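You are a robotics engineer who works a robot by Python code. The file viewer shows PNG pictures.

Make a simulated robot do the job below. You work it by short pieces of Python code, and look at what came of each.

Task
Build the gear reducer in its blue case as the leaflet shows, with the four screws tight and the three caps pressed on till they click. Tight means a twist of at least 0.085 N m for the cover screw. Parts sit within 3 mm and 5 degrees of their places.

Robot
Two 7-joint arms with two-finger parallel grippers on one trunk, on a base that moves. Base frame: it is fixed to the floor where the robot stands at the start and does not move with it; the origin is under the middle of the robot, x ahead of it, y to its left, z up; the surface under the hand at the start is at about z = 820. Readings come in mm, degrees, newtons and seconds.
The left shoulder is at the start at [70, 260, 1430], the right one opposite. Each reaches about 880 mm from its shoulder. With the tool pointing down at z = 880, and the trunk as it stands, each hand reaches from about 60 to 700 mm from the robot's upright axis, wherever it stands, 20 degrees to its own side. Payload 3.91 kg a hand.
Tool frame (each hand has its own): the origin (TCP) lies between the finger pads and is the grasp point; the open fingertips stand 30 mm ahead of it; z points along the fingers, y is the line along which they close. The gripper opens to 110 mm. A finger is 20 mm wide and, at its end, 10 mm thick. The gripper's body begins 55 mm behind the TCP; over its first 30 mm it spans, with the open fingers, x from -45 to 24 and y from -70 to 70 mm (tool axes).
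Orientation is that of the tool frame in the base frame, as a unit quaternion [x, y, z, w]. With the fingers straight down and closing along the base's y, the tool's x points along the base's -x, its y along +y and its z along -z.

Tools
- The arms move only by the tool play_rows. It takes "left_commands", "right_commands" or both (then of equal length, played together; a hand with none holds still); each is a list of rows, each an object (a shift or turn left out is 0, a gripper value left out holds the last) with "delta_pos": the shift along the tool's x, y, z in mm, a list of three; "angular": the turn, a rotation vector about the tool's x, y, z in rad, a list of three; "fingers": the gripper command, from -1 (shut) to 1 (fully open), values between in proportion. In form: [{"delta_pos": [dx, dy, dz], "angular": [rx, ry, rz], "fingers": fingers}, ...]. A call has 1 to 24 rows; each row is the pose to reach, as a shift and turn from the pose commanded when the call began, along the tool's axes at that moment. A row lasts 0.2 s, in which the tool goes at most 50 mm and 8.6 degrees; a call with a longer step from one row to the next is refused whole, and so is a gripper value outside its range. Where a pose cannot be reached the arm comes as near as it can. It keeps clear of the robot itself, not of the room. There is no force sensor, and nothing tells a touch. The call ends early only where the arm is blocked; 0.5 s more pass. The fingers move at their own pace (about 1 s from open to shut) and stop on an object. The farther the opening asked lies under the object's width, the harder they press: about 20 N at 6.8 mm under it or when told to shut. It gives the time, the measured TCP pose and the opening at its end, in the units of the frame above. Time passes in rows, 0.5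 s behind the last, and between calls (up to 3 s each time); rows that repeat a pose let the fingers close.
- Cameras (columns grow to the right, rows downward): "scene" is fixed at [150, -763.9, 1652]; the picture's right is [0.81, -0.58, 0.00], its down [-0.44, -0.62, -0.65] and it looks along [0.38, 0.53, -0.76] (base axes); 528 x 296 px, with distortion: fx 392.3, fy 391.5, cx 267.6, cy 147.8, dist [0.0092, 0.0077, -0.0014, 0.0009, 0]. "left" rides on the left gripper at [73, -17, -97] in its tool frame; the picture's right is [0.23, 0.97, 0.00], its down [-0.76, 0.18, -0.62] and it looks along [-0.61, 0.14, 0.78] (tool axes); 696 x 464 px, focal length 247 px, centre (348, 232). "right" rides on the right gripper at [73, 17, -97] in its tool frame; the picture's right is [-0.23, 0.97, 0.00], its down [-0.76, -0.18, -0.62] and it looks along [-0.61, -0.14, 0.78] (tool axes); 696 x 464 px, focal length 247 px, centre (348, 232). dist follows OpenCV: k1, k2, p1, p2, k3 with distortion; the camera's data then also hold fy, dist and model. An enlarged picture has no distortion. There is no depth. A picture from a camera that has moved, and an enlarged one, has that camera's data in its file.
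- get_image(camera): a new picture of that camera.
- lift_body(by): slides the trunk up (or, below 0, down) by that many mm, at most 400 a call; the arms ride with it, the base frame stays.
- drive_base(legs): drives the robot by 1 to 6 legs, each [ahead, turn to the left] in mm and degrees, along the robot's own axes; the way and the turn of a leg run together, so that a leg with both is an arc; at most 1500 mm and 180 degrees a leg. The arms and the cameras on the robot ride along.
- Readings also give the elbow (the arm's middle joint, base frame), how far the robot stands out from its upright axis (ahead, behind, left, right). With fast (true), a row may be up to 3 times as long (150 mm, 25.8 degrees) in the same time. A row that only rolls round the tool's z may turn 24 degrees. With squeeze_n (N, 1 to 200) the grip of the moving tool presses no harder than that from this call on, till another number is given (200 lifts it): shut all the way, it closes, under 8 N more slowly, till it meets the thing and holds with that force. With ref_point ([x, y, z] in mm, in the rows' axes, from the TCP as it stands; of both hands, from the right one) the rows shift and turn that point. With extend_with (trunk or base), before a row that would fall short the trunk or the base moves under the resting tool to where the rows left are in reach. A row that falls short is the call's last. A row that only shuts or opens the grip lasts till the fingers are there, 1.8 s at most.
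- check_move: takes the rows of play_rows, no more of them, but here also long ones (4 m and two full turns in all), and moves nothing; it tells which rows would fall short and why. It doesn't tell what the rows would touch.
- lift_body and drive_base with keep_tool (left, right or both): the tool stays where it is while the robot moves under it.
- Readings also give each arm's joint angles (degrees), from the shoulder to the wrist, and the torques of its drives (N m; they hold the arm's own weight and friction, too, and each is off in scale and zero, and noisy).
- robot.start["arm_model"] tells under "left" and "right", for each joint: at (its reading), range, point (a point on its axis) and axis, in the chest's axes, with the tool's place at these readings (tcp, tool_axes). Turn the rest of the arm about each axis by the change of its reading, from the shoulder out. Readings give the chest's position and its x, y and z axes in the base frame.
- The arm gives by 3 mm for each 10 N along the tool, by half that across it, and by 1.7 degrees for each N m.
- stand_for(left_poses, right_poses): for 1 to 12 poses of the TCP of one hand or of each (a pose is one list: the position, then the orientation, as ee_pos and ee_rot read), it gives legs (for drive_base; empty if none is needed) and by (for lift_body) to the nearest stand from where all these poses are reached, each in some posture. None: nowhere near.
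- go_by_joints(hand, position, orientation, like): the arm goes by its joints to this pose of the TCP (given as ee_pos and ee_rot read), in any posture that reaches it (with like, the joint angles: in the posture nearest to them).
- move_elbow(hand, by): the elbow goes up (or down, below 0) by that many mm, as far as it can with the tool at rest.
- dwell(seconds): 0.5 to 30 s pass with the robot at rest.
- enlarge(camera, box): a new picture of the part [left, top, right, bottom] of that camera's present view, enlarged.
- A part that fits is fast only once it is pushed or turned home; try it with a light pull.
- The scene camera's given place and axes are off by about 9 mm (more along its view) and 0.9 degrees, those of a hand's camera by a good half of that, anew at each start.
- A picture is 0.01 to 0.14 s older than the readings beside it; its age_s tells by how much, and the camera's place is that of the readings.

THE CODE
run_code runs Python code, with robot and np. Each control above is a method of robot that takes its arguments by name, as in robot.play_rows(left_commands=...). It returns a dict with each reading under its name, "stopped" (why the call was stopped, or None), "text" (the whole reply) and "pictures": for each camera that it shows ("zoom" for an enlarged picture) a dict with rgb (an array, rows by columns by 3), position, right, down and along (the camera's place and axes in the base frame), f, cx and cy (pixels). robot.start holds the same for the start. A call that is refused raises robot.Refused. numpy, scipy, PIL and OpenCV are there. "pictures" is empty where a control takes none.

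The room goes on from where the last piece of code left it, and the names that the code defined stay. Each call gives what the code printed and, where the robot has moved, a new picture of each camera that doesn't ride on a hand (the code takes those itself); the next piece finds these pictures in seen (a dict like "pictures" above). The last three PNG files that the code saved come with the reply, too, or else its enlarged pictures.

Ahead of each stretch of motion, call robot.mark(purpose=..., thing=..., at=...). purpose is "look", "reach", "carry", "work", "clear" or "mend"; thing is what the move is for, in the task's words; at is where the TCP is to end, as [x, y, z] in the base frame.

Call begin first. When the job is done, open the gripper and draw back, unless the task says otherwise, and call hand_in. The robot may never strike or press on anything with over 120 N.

Request:
begin()

```text
The code runs in /workdir/runs/start0.
time_s: 0.0
left_ee_pos: [396.7, 482.9, 1172.5]
left_ee_rot: [0.0, 1.0, 0.0, 0.0]
left_opening: 109.8
left_joint angles: [-38.9, 122.8, 13.6, 119.0, -52.4, 8.5, 137.1]
left_joint torques: [10.22, 14.07, 5.58, -2.04, 0.04, -0.07, -0.02]
left_elbow: [226.6, 573.1, 1572.3]
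right_ee_pos: [529.6, -344.7, 1203.6]
right_ee_rot: [0.0, 1.0, 0.0, 0.0]
right_opening: 110.1
right_joint angles: [111.1, 42.4, -117.9, 99.9, -74.3, 12.9, 145.6]
right_joint torques: [21.14, -2.24, 4.37, -0.19, 0.05, 0.03, -0.28]
right_elbow: [350.5, -496.5, 1522.6]
trunk travel left (down, up): [-940.0, 0.0]
robot x, y, heading: [-1.6, -1.9, -0.0]
stands out: [584.0, 284.0, 658.0, 576.0]
chest position: [-0.3, 0.7, 1430.3]
chest axes: [[1.0, 0.0, -0.0002], [0.0, 1.0, -0.0001], [0.0002, 0.0001, 1.0]]
at 0 s; pictures: scene
```

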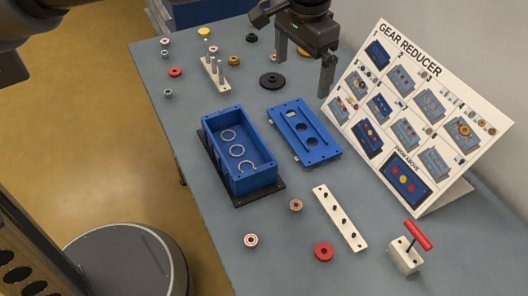

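```python
from PIL import Image
print(robot.start.keys())
print(robot.start['arm_model'])
def save(p,name):
    Image.fromarray(p['rgb']).save(name)
r=robot.enlarge(camera='scene',box=[310,10,520,225])
print(r['text']); 
z=r['pictures']['zoom']; print({k:v for k,v in z.items() if k!='rgb'}, z['rgb'].shape)
save(z,'z1.png')
for c in ['left','right']:
    r=robot.get_image(camera=c)
    print(r['text'])
    p=r['pictures'][c]
    print({k:v for k,v in p.items() if k!='rgb'})
    save(p,c+'.png')
```

```text
dict_keys(['stopped', 'text', 'time_s', 'left_ee_pos', 'left_ee_rot', 'left_opening', 'left_joint angles', 'left_joint torques', 'left_elbow', 'right_ee_pos', 'right_ee_rot', 'right_opening', 'right_joint angles', 'right_joint torques', 'right_elbow', 'trunk travel left (down, up)', 'robot x, y, heading', 'stands out', 'chest position', 'chest axes', 'pictures', 'arm_model'])
{'left': {'at': [-38.86, 122.76, 13.56, 119.03, -52.4, 8.46, 137.07], 'range': [[-66.0, 170.0], [-23.0, 147.0], [-147.0, 147.0], [2.0, 144.0], [-84.0, 84.0], [-115.0, 115.0], [-172.0, 172.0]], 'point': [[69.8, 187.7, 0.1], [69.8, 260.1, 0.1], [108.3, 355.5, 48.0], [225.5, 574.3, 145.5], [388.5, 474.8, 10.0], [396.8, 482.6, -66.7], [396.9, 482.6, -121.7]], 'axis': [[0.0, -1.0, -0.0001], [0.7788, 0.0, -0.6272], [-0.3394, -0.8409, -0.4215], [-0.3301, 0.5261, -0.7837], [-0.7242, -0.6737, -0.1472], [-0.6811, 0.7322, -0.0001], [-0.0002, -0.0001, 1.0]], 'slides': [False, False, False, False, False, False, False], 'tcp': [396.9, 482.6, -256.7], 'tool_axes': [[-1.0, 0.0, -0.0002], [0.0, 1.0, 0.0001], [0.0002, 0.0001, -1.0]]}, 'right': {'at': [111.07, 42.36, -117.88, 99.95, -74.26, 12.93, 145.61], 'range': [[-66.0, 170.0], [-23.0, 147.0], [-147.0, 147.0], [2.0, 144.0], [-84.0, 84.0], [-115.0, 115.0], [-172.0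, 172.0]], 'point': [[69.8, -187.9, 0.1], [69.8, -260.2, 0.1], [148.0, -336.7, 30.2], [353.1, -495.0, 93.7], [515.9, -335.7, 39.2], [530.2, -345.5, -36.3], [530.1, -345.5, -91.3]], 'axis': [[0.0, -1.0, -0.0001], [0.3597, 0.0001, -0.9331], [0.6894, -0.6738, 0.2657], [-0.0239, 0.3455, 0.9381], [0.8041, -0.5509, 0.2234], [0.5652, 0.8249, -0.0002], [-0.0004, 0.0, -1.0]], 'slides': [False, False, False, False, False, False, False], 'tcp': [530.1, -345.5, -226.3], 'tool_axes': [[-1.0, 0.0005, 0.0004], [0.0005, 1.0, 0.0], [-0.0004, 0.0, -1.0]]}}
1.38 times; it has an f, cx and cy of its own
{'position': array([ 150. , -763.9, 1652. ]), 'right': array([ 0.8115, -0.5843,  0.    ]), 'down': array([-0.4449, -0.6179, -0.6482]), 'along': array([ 0.3788,  0.526 , -0.7615]), 'f': 540.3, 'cx': 160.1, 'cy': 189.5, 'age_s': 0.023} (296, 528, 3)
taken
{'position': array([ 322.9,  465.1, 1270.4]), 'right': array([-0.2269,  0.9739,  0.    ]), 'down': array([0.762 , 0.1775, 0.6227]), 'along': array([ 0.6065,  0.1413, -0.7825]), 'f': 246.6, 'cx': 348.0, 'cy': 232.0, 'age_s': 0.052}
taken
{'position': array([ 457.9, -328.2, 1300.7]), 'right': array([0.2268, 0.9739, 0.0015]), 'down': array([ 0.7609, -0.1781,  0.624 ]), 'along': array([ 0.608 , -0.1405, -0.7815]), 'f': 246.6, 'cx': 348.0, 'cy': 232.0, 'age_s': 0.026}
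at 0 s; pictures: z1.png, left.png, right.png
```

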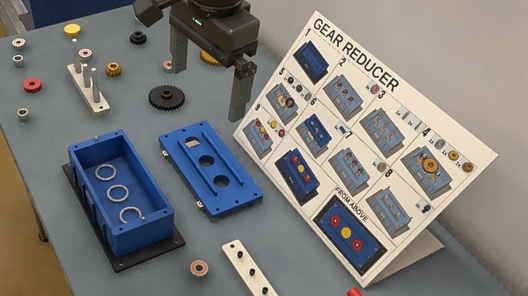

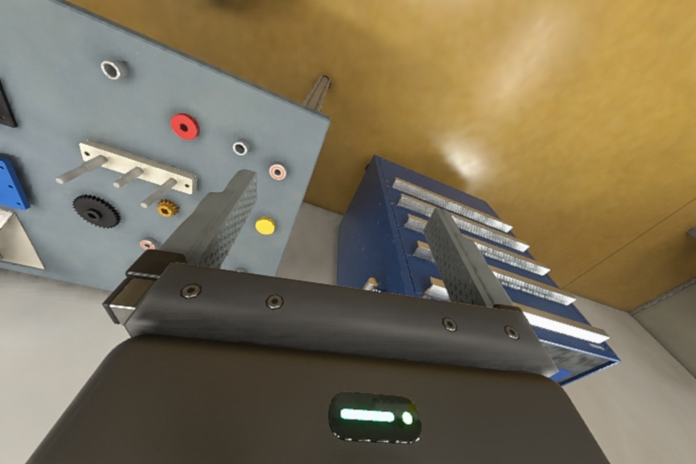

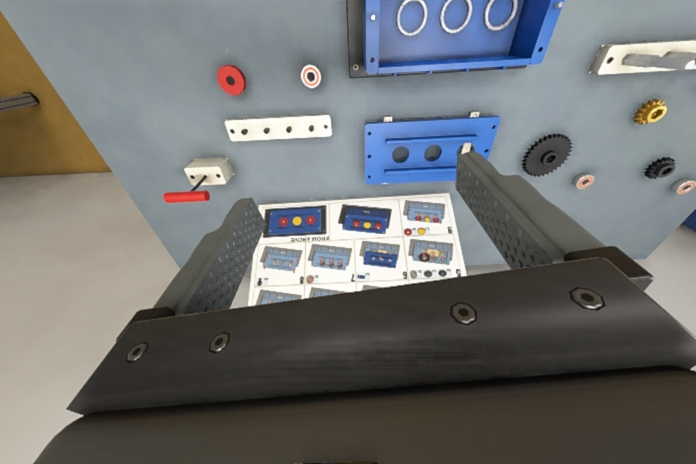

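```python
def zoom(cam,box,name=None):
    r=robot.enlarge(camera=cam,box=box)
    z=r['pictures']['zoom']
    if name: save(z,name)
    return z
import cv2
# stitched hi-res mosaic in undistorted coordinates
def mosaic(cam,box,scale=6):
    W,H=(528,296) if cam=='scene' else (696,464)
    w,h=W/scale,H/scale
    x0,y0,x1,y1=box
    tiles=[]
    ys=np.arange(y0,y1,h*0.9); xs=np.arange(x0,x1,w*0.9)
    for y in ys:
        for x in xs:
            xx=min(x,W-w); yy=min(y,H-h)
            tiles.append(zoom(cam,[float(xx),float(yy),float(xx+w),float(yy+h)]))
    return tiles
z=zoom('scene',[350,20,438,69.3]); print({k:v for k,v in z.items() if k!='rgb'}, z['rgb'].shape)
save(z,'z1.png')
z=zoom('scene',[400,60,488,109.3]); print({k:v for k,v in z.items() if k!='rgb'}, z['rgb'].shape)
save(z,'z2.png')
```

```text
{'position': array([ 150. , -763.9, 1652. ]), 'right': array([ 0.8115, -0.5843,  0.    ]), 'down': array([-0.4449, -0.6179, -0.6482]), 'along': array([ 0.3788,  0.526 , -0.7615]), 'f': 2354.7, 'cx': -491.7, 'cy': 765.8, 'age_s': 0.023} (296, 528, 3)
{'position': array([ 150. , -763.9, 1652. ]), 'right': array([ 0.8115, -0.5843,  0.    ]), 'down': array([-0.4449, -0.6179, -0.6482]), 'along': array([ 0.3788,  0.526 , -0.7615]), 'f': 2350.8, 'cx': -788.4, 'cy': 524.9, 'age_s': 0.023} (296, 528, 3)
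at 0 s; pictures: z1.png, z2.png
```

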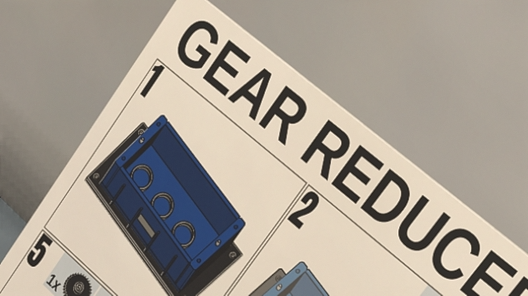

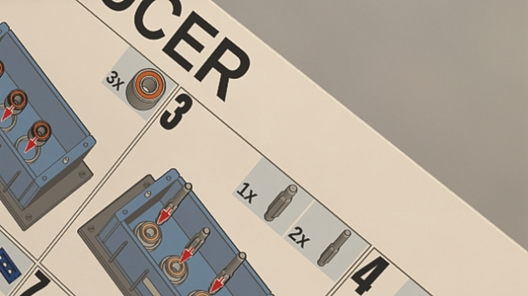

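```python
def mosaic(cam,box=None,scale=6):
    W,H=(528,296) if cam=='scene' else (696,464)
    if box is None: box=[0,0,W,H]
    w,h=W/scale,H/scale
    x0,y0,x1,y1=box
    tiles=[]
    nx=max(1,int(np.ceil((x1-x0-w)/(w*0.88)))+1); ny=max(1,int(np.ceil((y1-y0-h)/(h*0.88)))+1)
    for y in np.linspace(y0,max(y0,y1-h),ny):
        for x in np.linspace(x0,max(x0,x1-w),nx):
            xx=min(x,W-w); yy=min(y,H-h)
            tiles.append(zoom(cam,[float(xx),float(yy),float(xx+w),float(yy+h)]))
    f0=392.0 if cam=='scene' else 246.6
    F=f0*scale; CX=(267.6 if cam=='scene' else 348)*scale-x0*scale; CY=(147.8 if cam=='scene' else 232)*scale-y0*scale
    OW,OH=int((x1-x0)*scale),int((y1-y0)*scale)
    acc=np.zeros((OH,OW,3),np.float32); wt=np.zeros((OH,OW),np.float32)
    for t in tiles:
        s=F/t['f']
        M=np.array([[s,0,CX-s*t['cx']],[0,s,CY-s*t['cy']]])
        hh,ww=t['rgb'].shape[:2]
        m=np.minimum(np.minimum(np.arange(ww)+1,ww-np.arange(ww))[None,:],np.minimum(np.arange(hh)+1,hh-np.arange(hh))[:,None]).astype(np.float32)
        m=np.clip(m,0,20)
        mm=cv2.warpAffine(m,M,(OW,OH))
        acc+=cv2.warpAffine(t['rgb'].astype(np.float32),M,(OW,OH),borderMode=cv2.BORDER_REPLICATE)*mm[...,None]; wt+=mm
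    out=dict(tiles[0]); out['rgb']=(acc/np.maximum(wt,1e-6)[...,None]).clip(0,255).astype(np.uint8)
    out['f']=F; out['cx']=CX; out['cy']=CY
    return out
import time
t=time.time()
S0=mosaic('scene'); print(time.time()-t)
save(S0,'S0.png')
src=np.float32([[381,17],[514,122],[416,219],[321,108]])*6
dst=np.float32([[50,50],[1750,50],[1750,1450],[50,1450]])
Hm=cv2.getPerspectiveTransform(src,dst)
L=cv2.warpPerspective(S0['rgb'],Hm,(1800,1500),flags=cv2.INTER_CUBIC)
Image.fromarray(L).save('leaf.png')
```

```text
26.257473707199097
at 0 s; pictures: leaf.png
```

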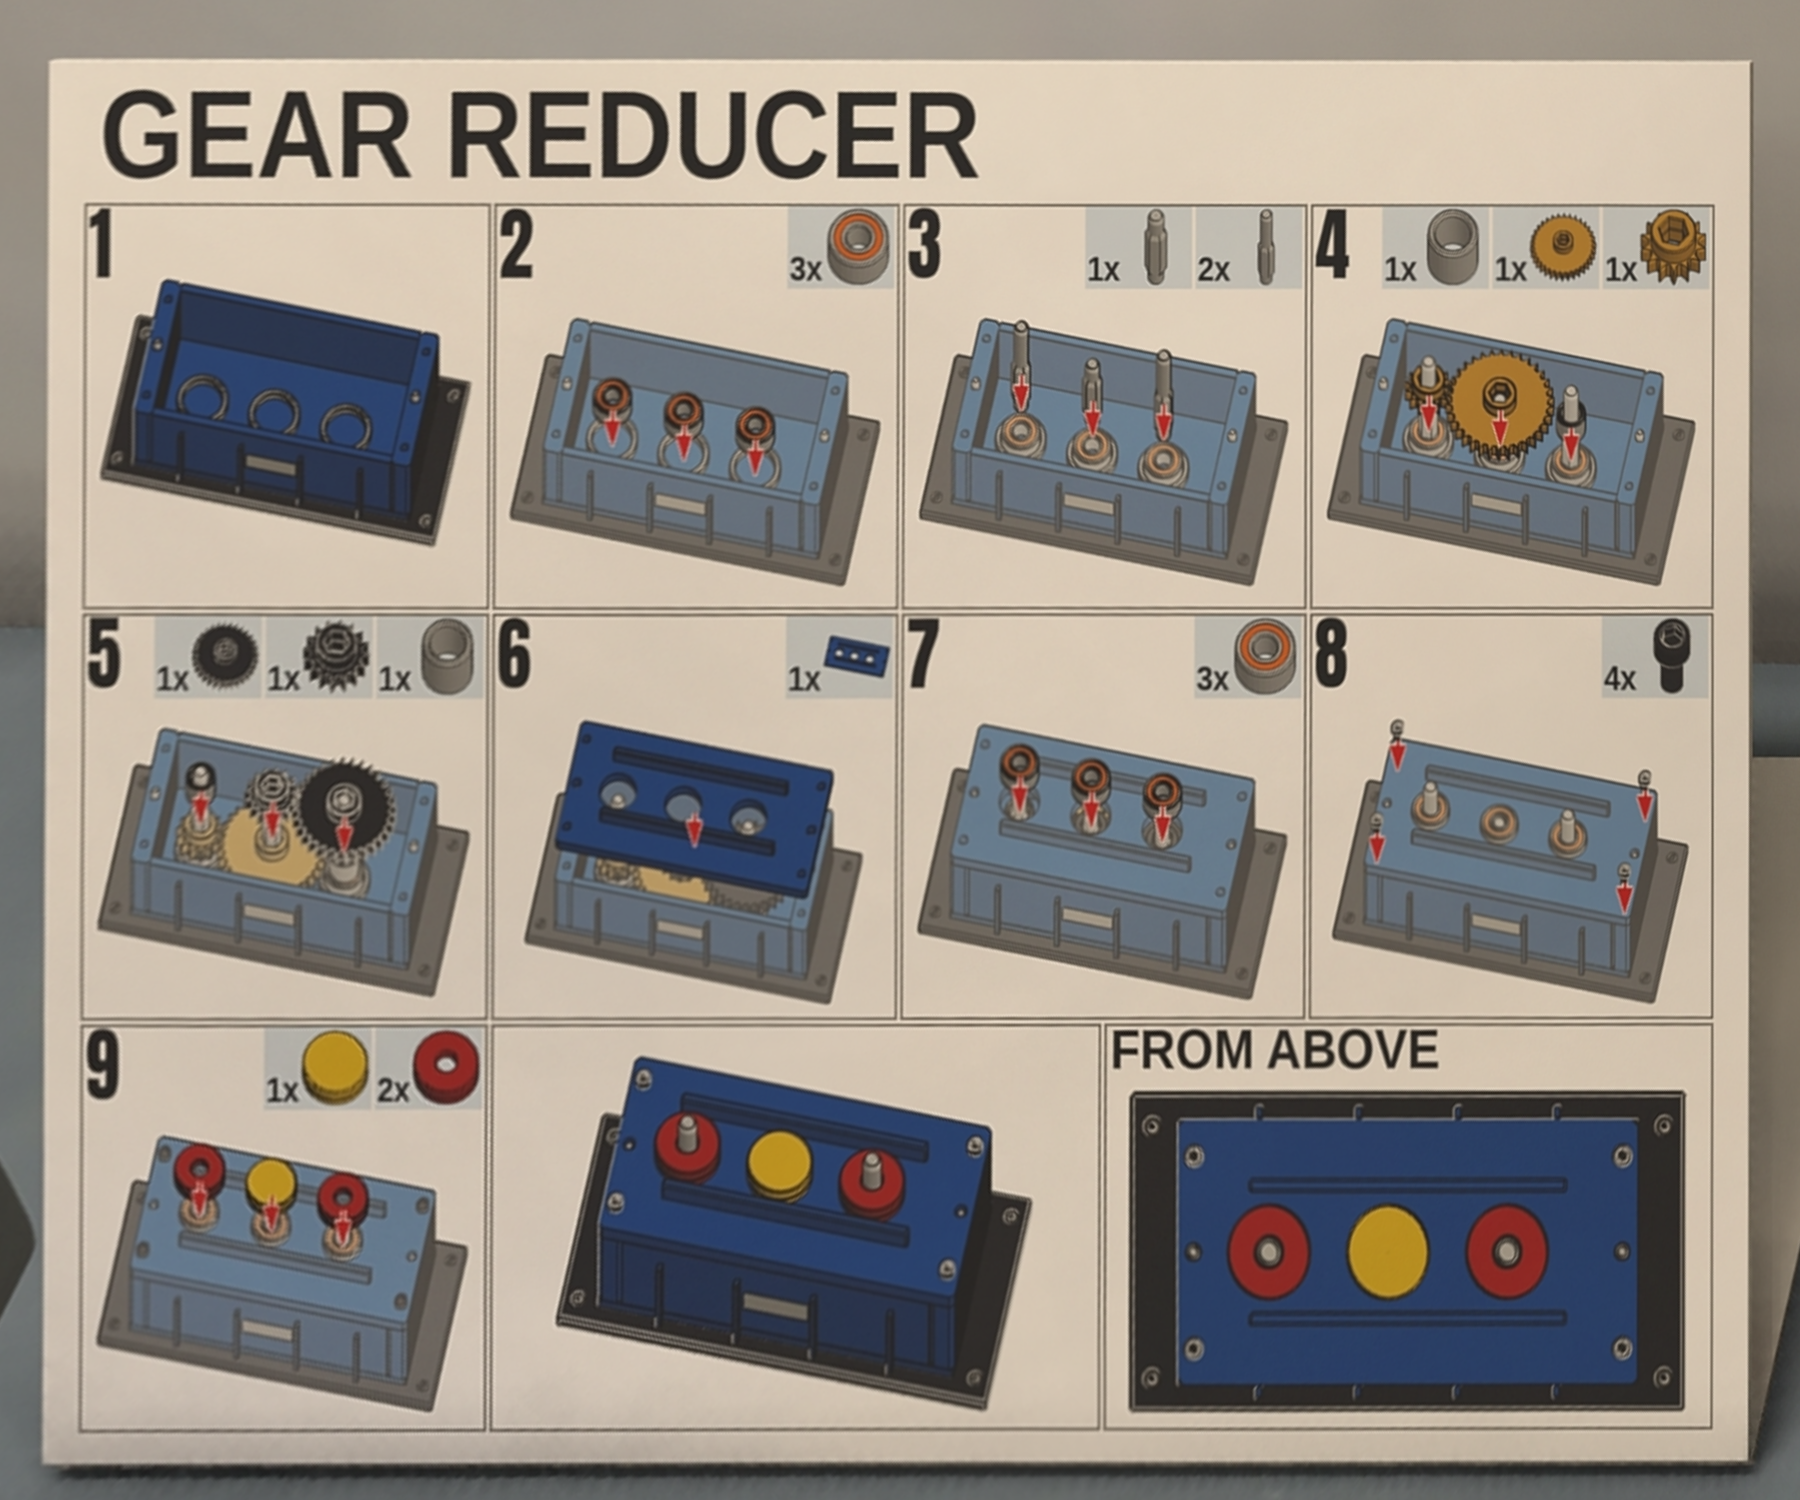

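```python
def crop(p,box,name,s=1):
    im=Image.fromarray(p['rgb']).crop(box)
    if s!=1: im=im.resize((int(im.width*s),int(im.height*s)),Image.BICUBIC)
    im.save(name)
crop(S0,(750,80,1950,700),'c1.png',1.4)
crop(S0,(1100,540,2150,1300),'c2.png',1.5)
crop(S0,(1400,1050,2700,1750),'c3.png',1.3)
```

```text
at 0 s; pictures: c1.png, c2.png, c3.png
```

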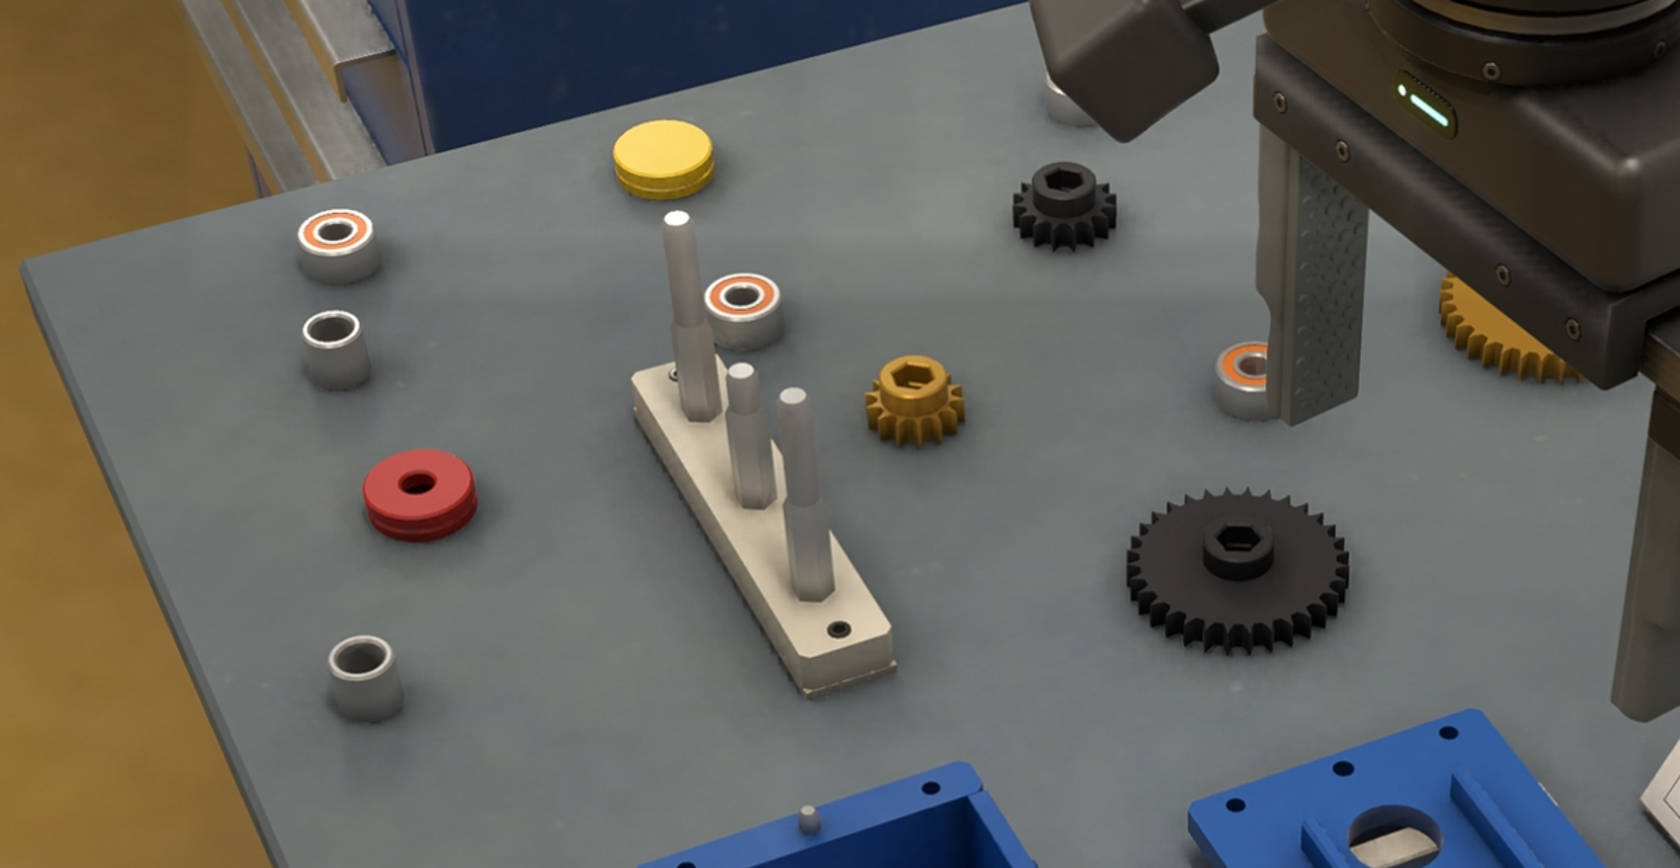

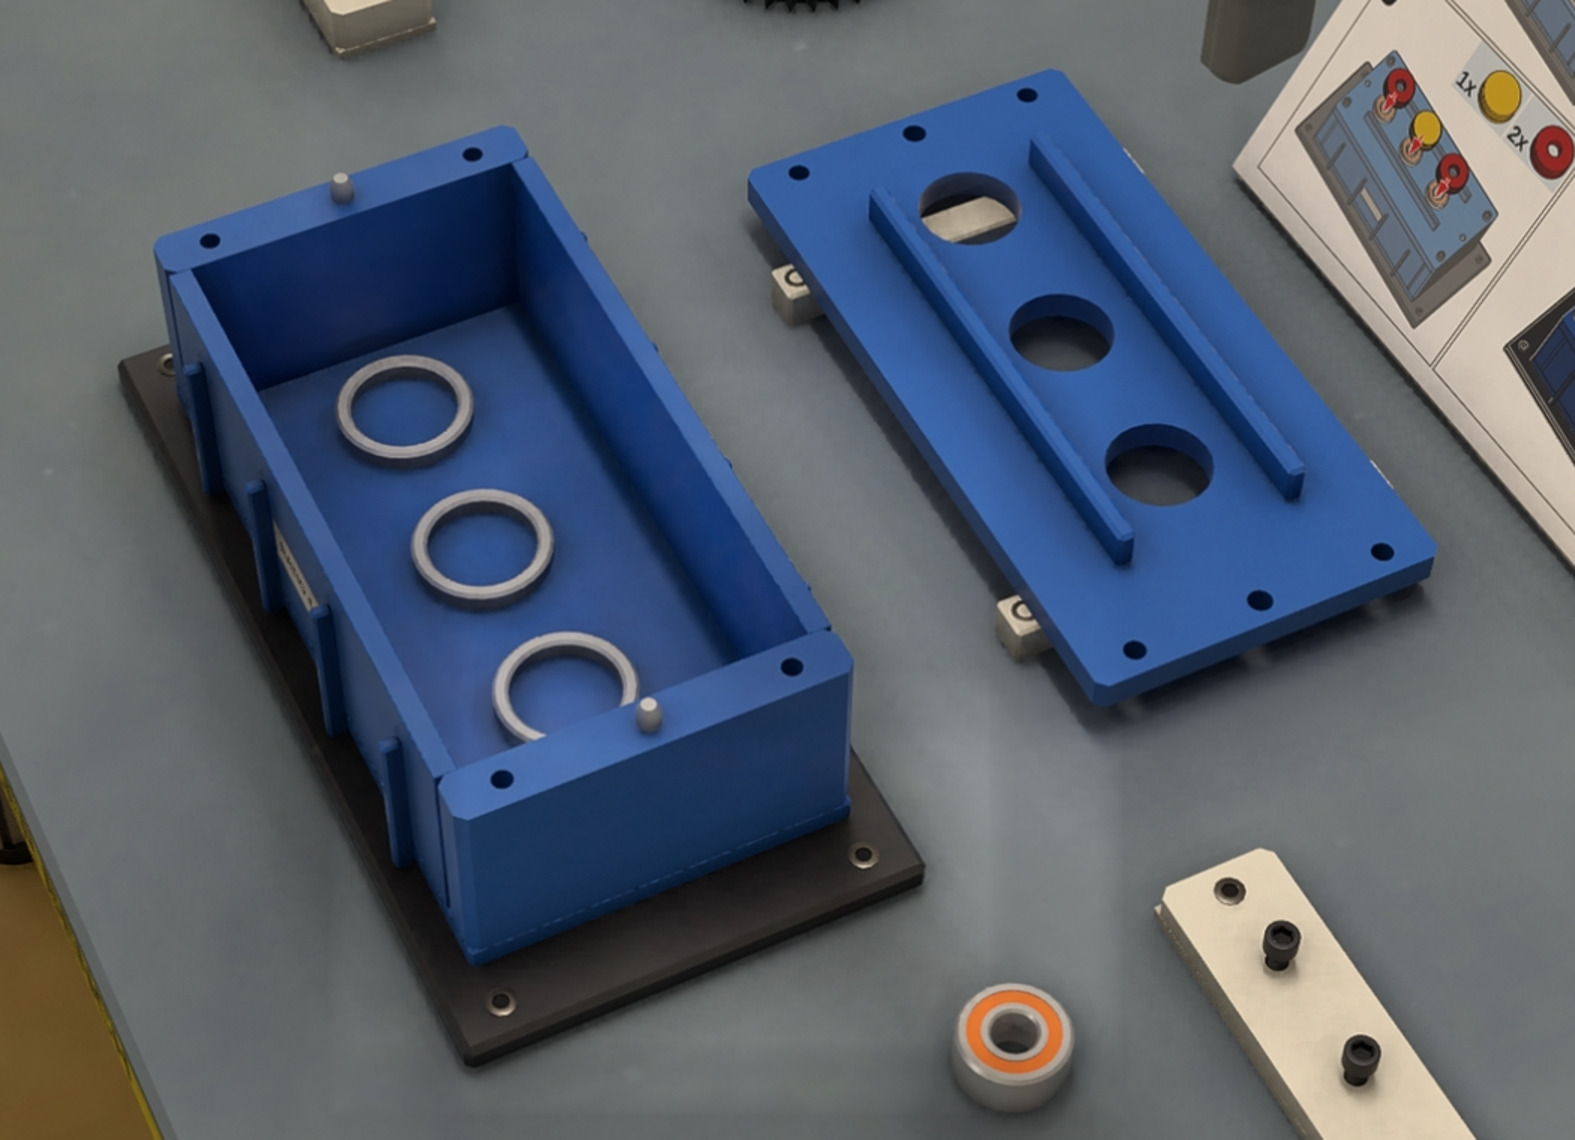

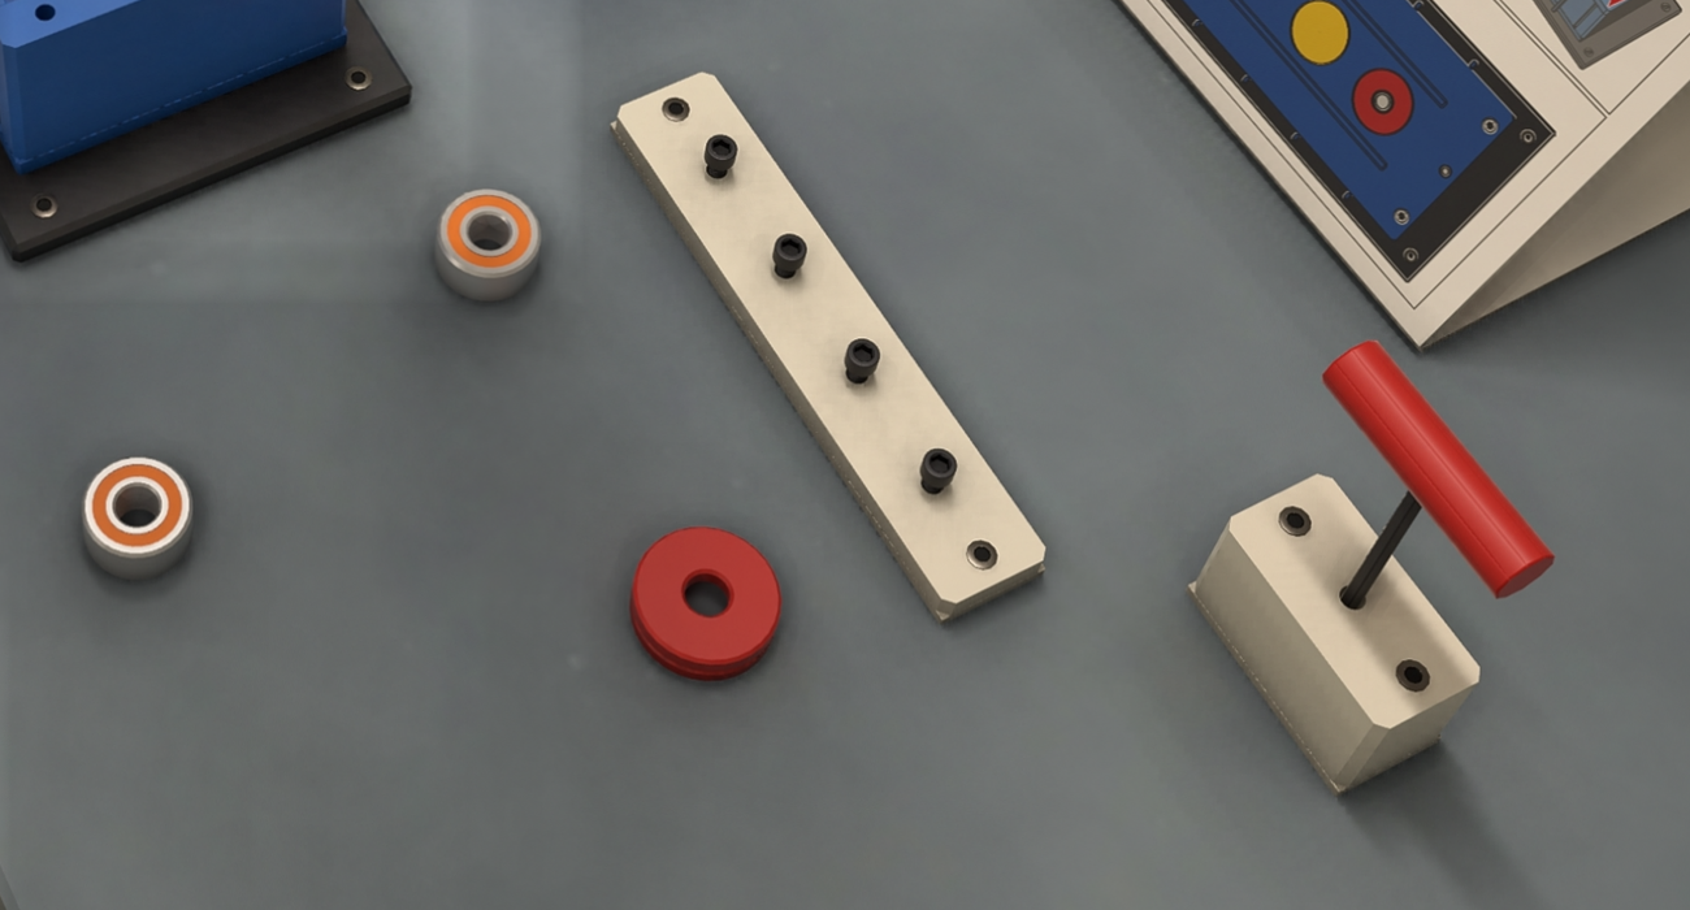

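```python
t=time.time()
R0=mosaic('right',[140,0,696,260],scale=4); print(time.time()-t)
L0=mosaic('left',[0,40,340,290],scale=4); print(time.time()-t)
save(R0,'R0.png'); save(L0,'L0.png')
```

```text
6.694750547409058
10.47822618484497
at 0 s; pictures: L0.png
```

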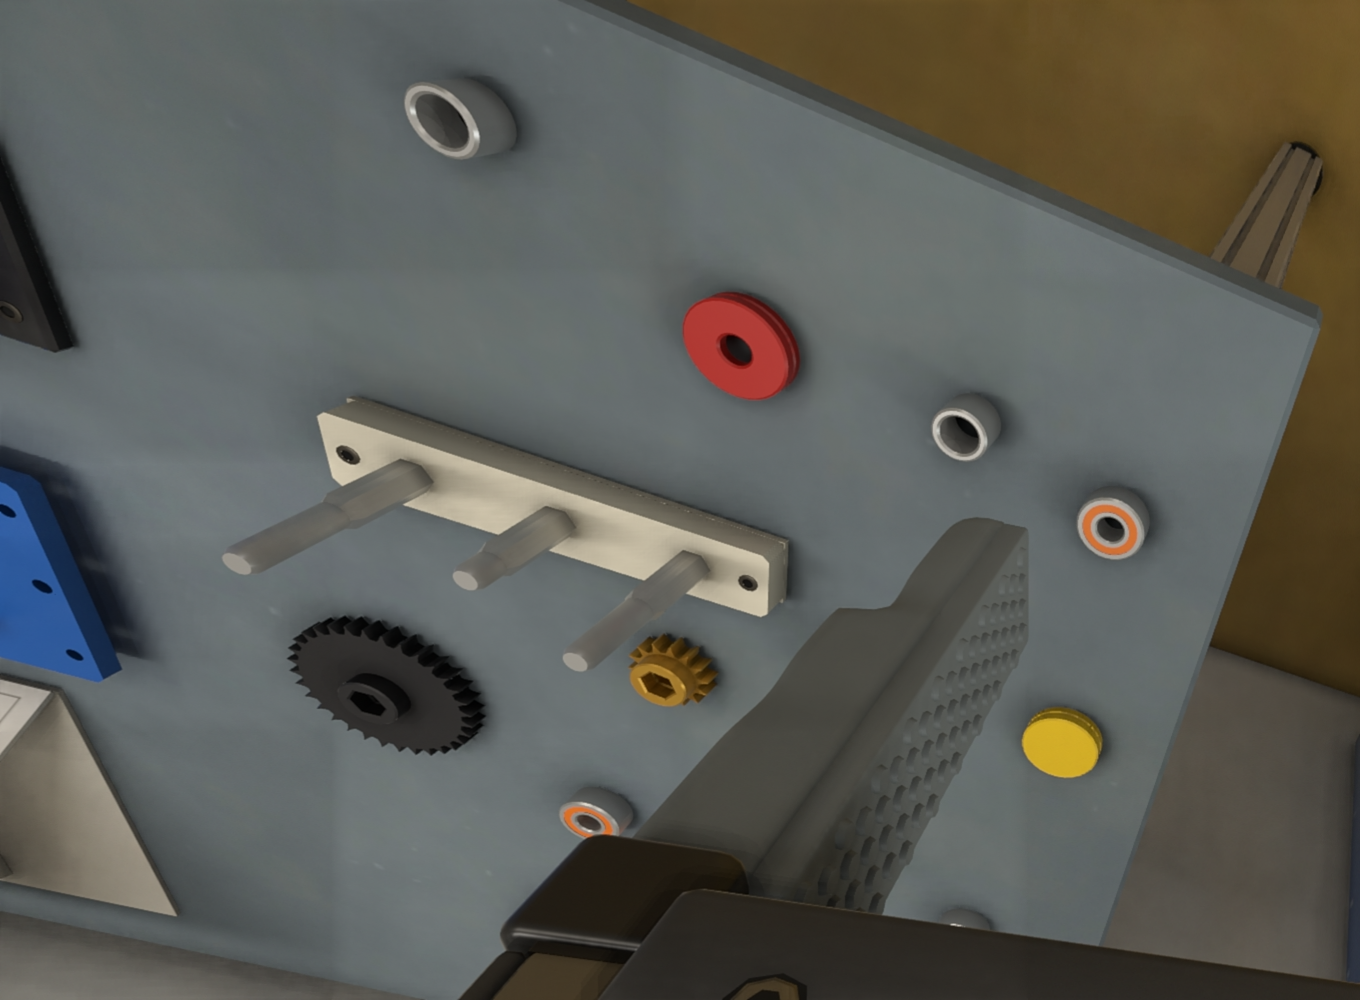

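View /workdir/runs/start0/R0.png

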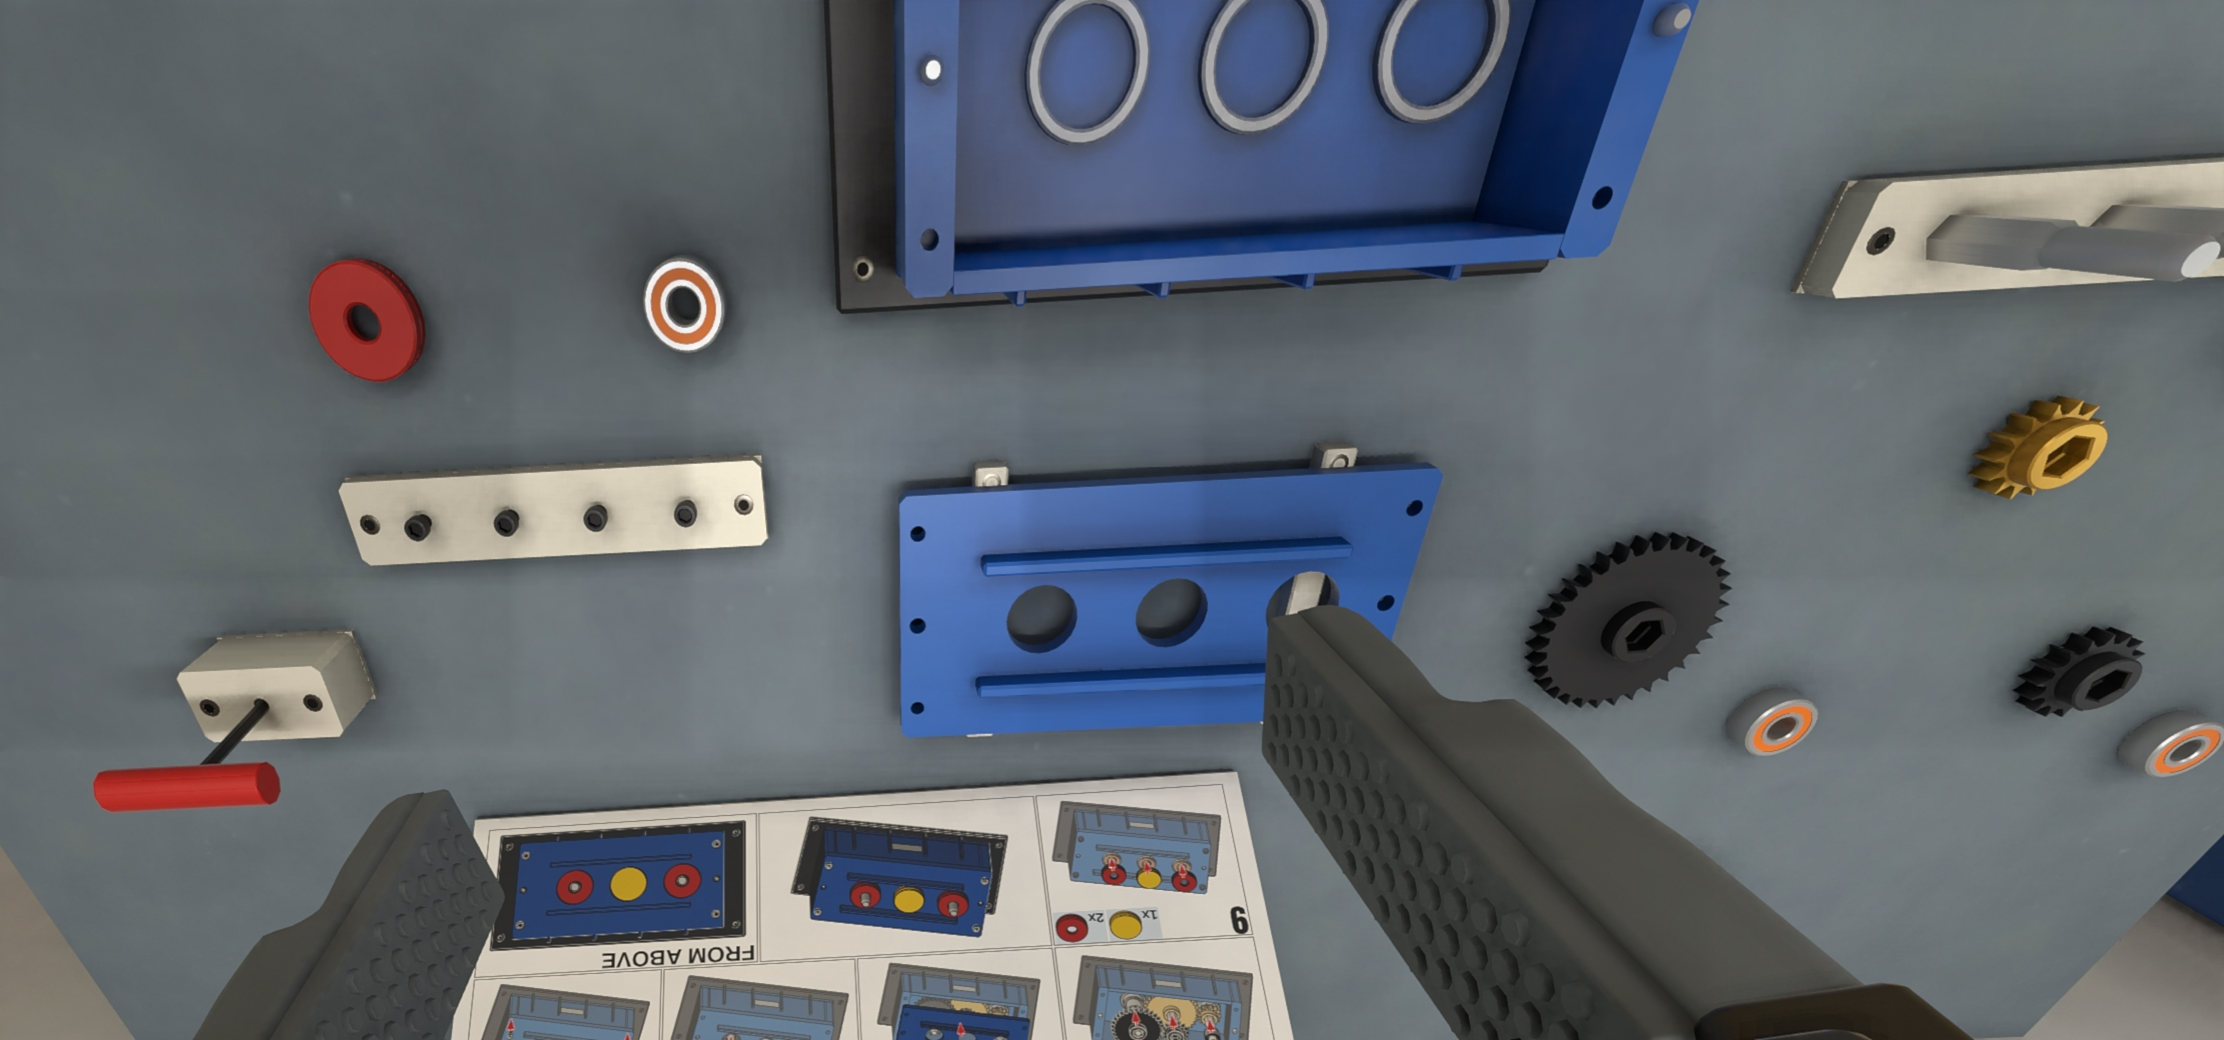

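```python
src=np.float32([[381,17],[514,122],[416,219],[321,108]])*6
dst=np.float32([[50,50],[1750,50],[1750,1450],[50,1450]])*2.5
Hm=cv2.getPerspectiveTransform(src,dst)
L2=cv2.warpPerspective(S0['rgb'],Hm,(4500,3750),flags=cv2.INTER_CUBIC)
Image.fromarray(L2[500:1530,2240:4300]).save('l1.png')
Image.fromarray(L2[1520:2560,190:2260]).save('l2.png')
Image.fromarray(L2[1520:2560,2240:4300]).save('l3.png')
```

```text
at 0 s; pictures: none, as the robot has not moved
```

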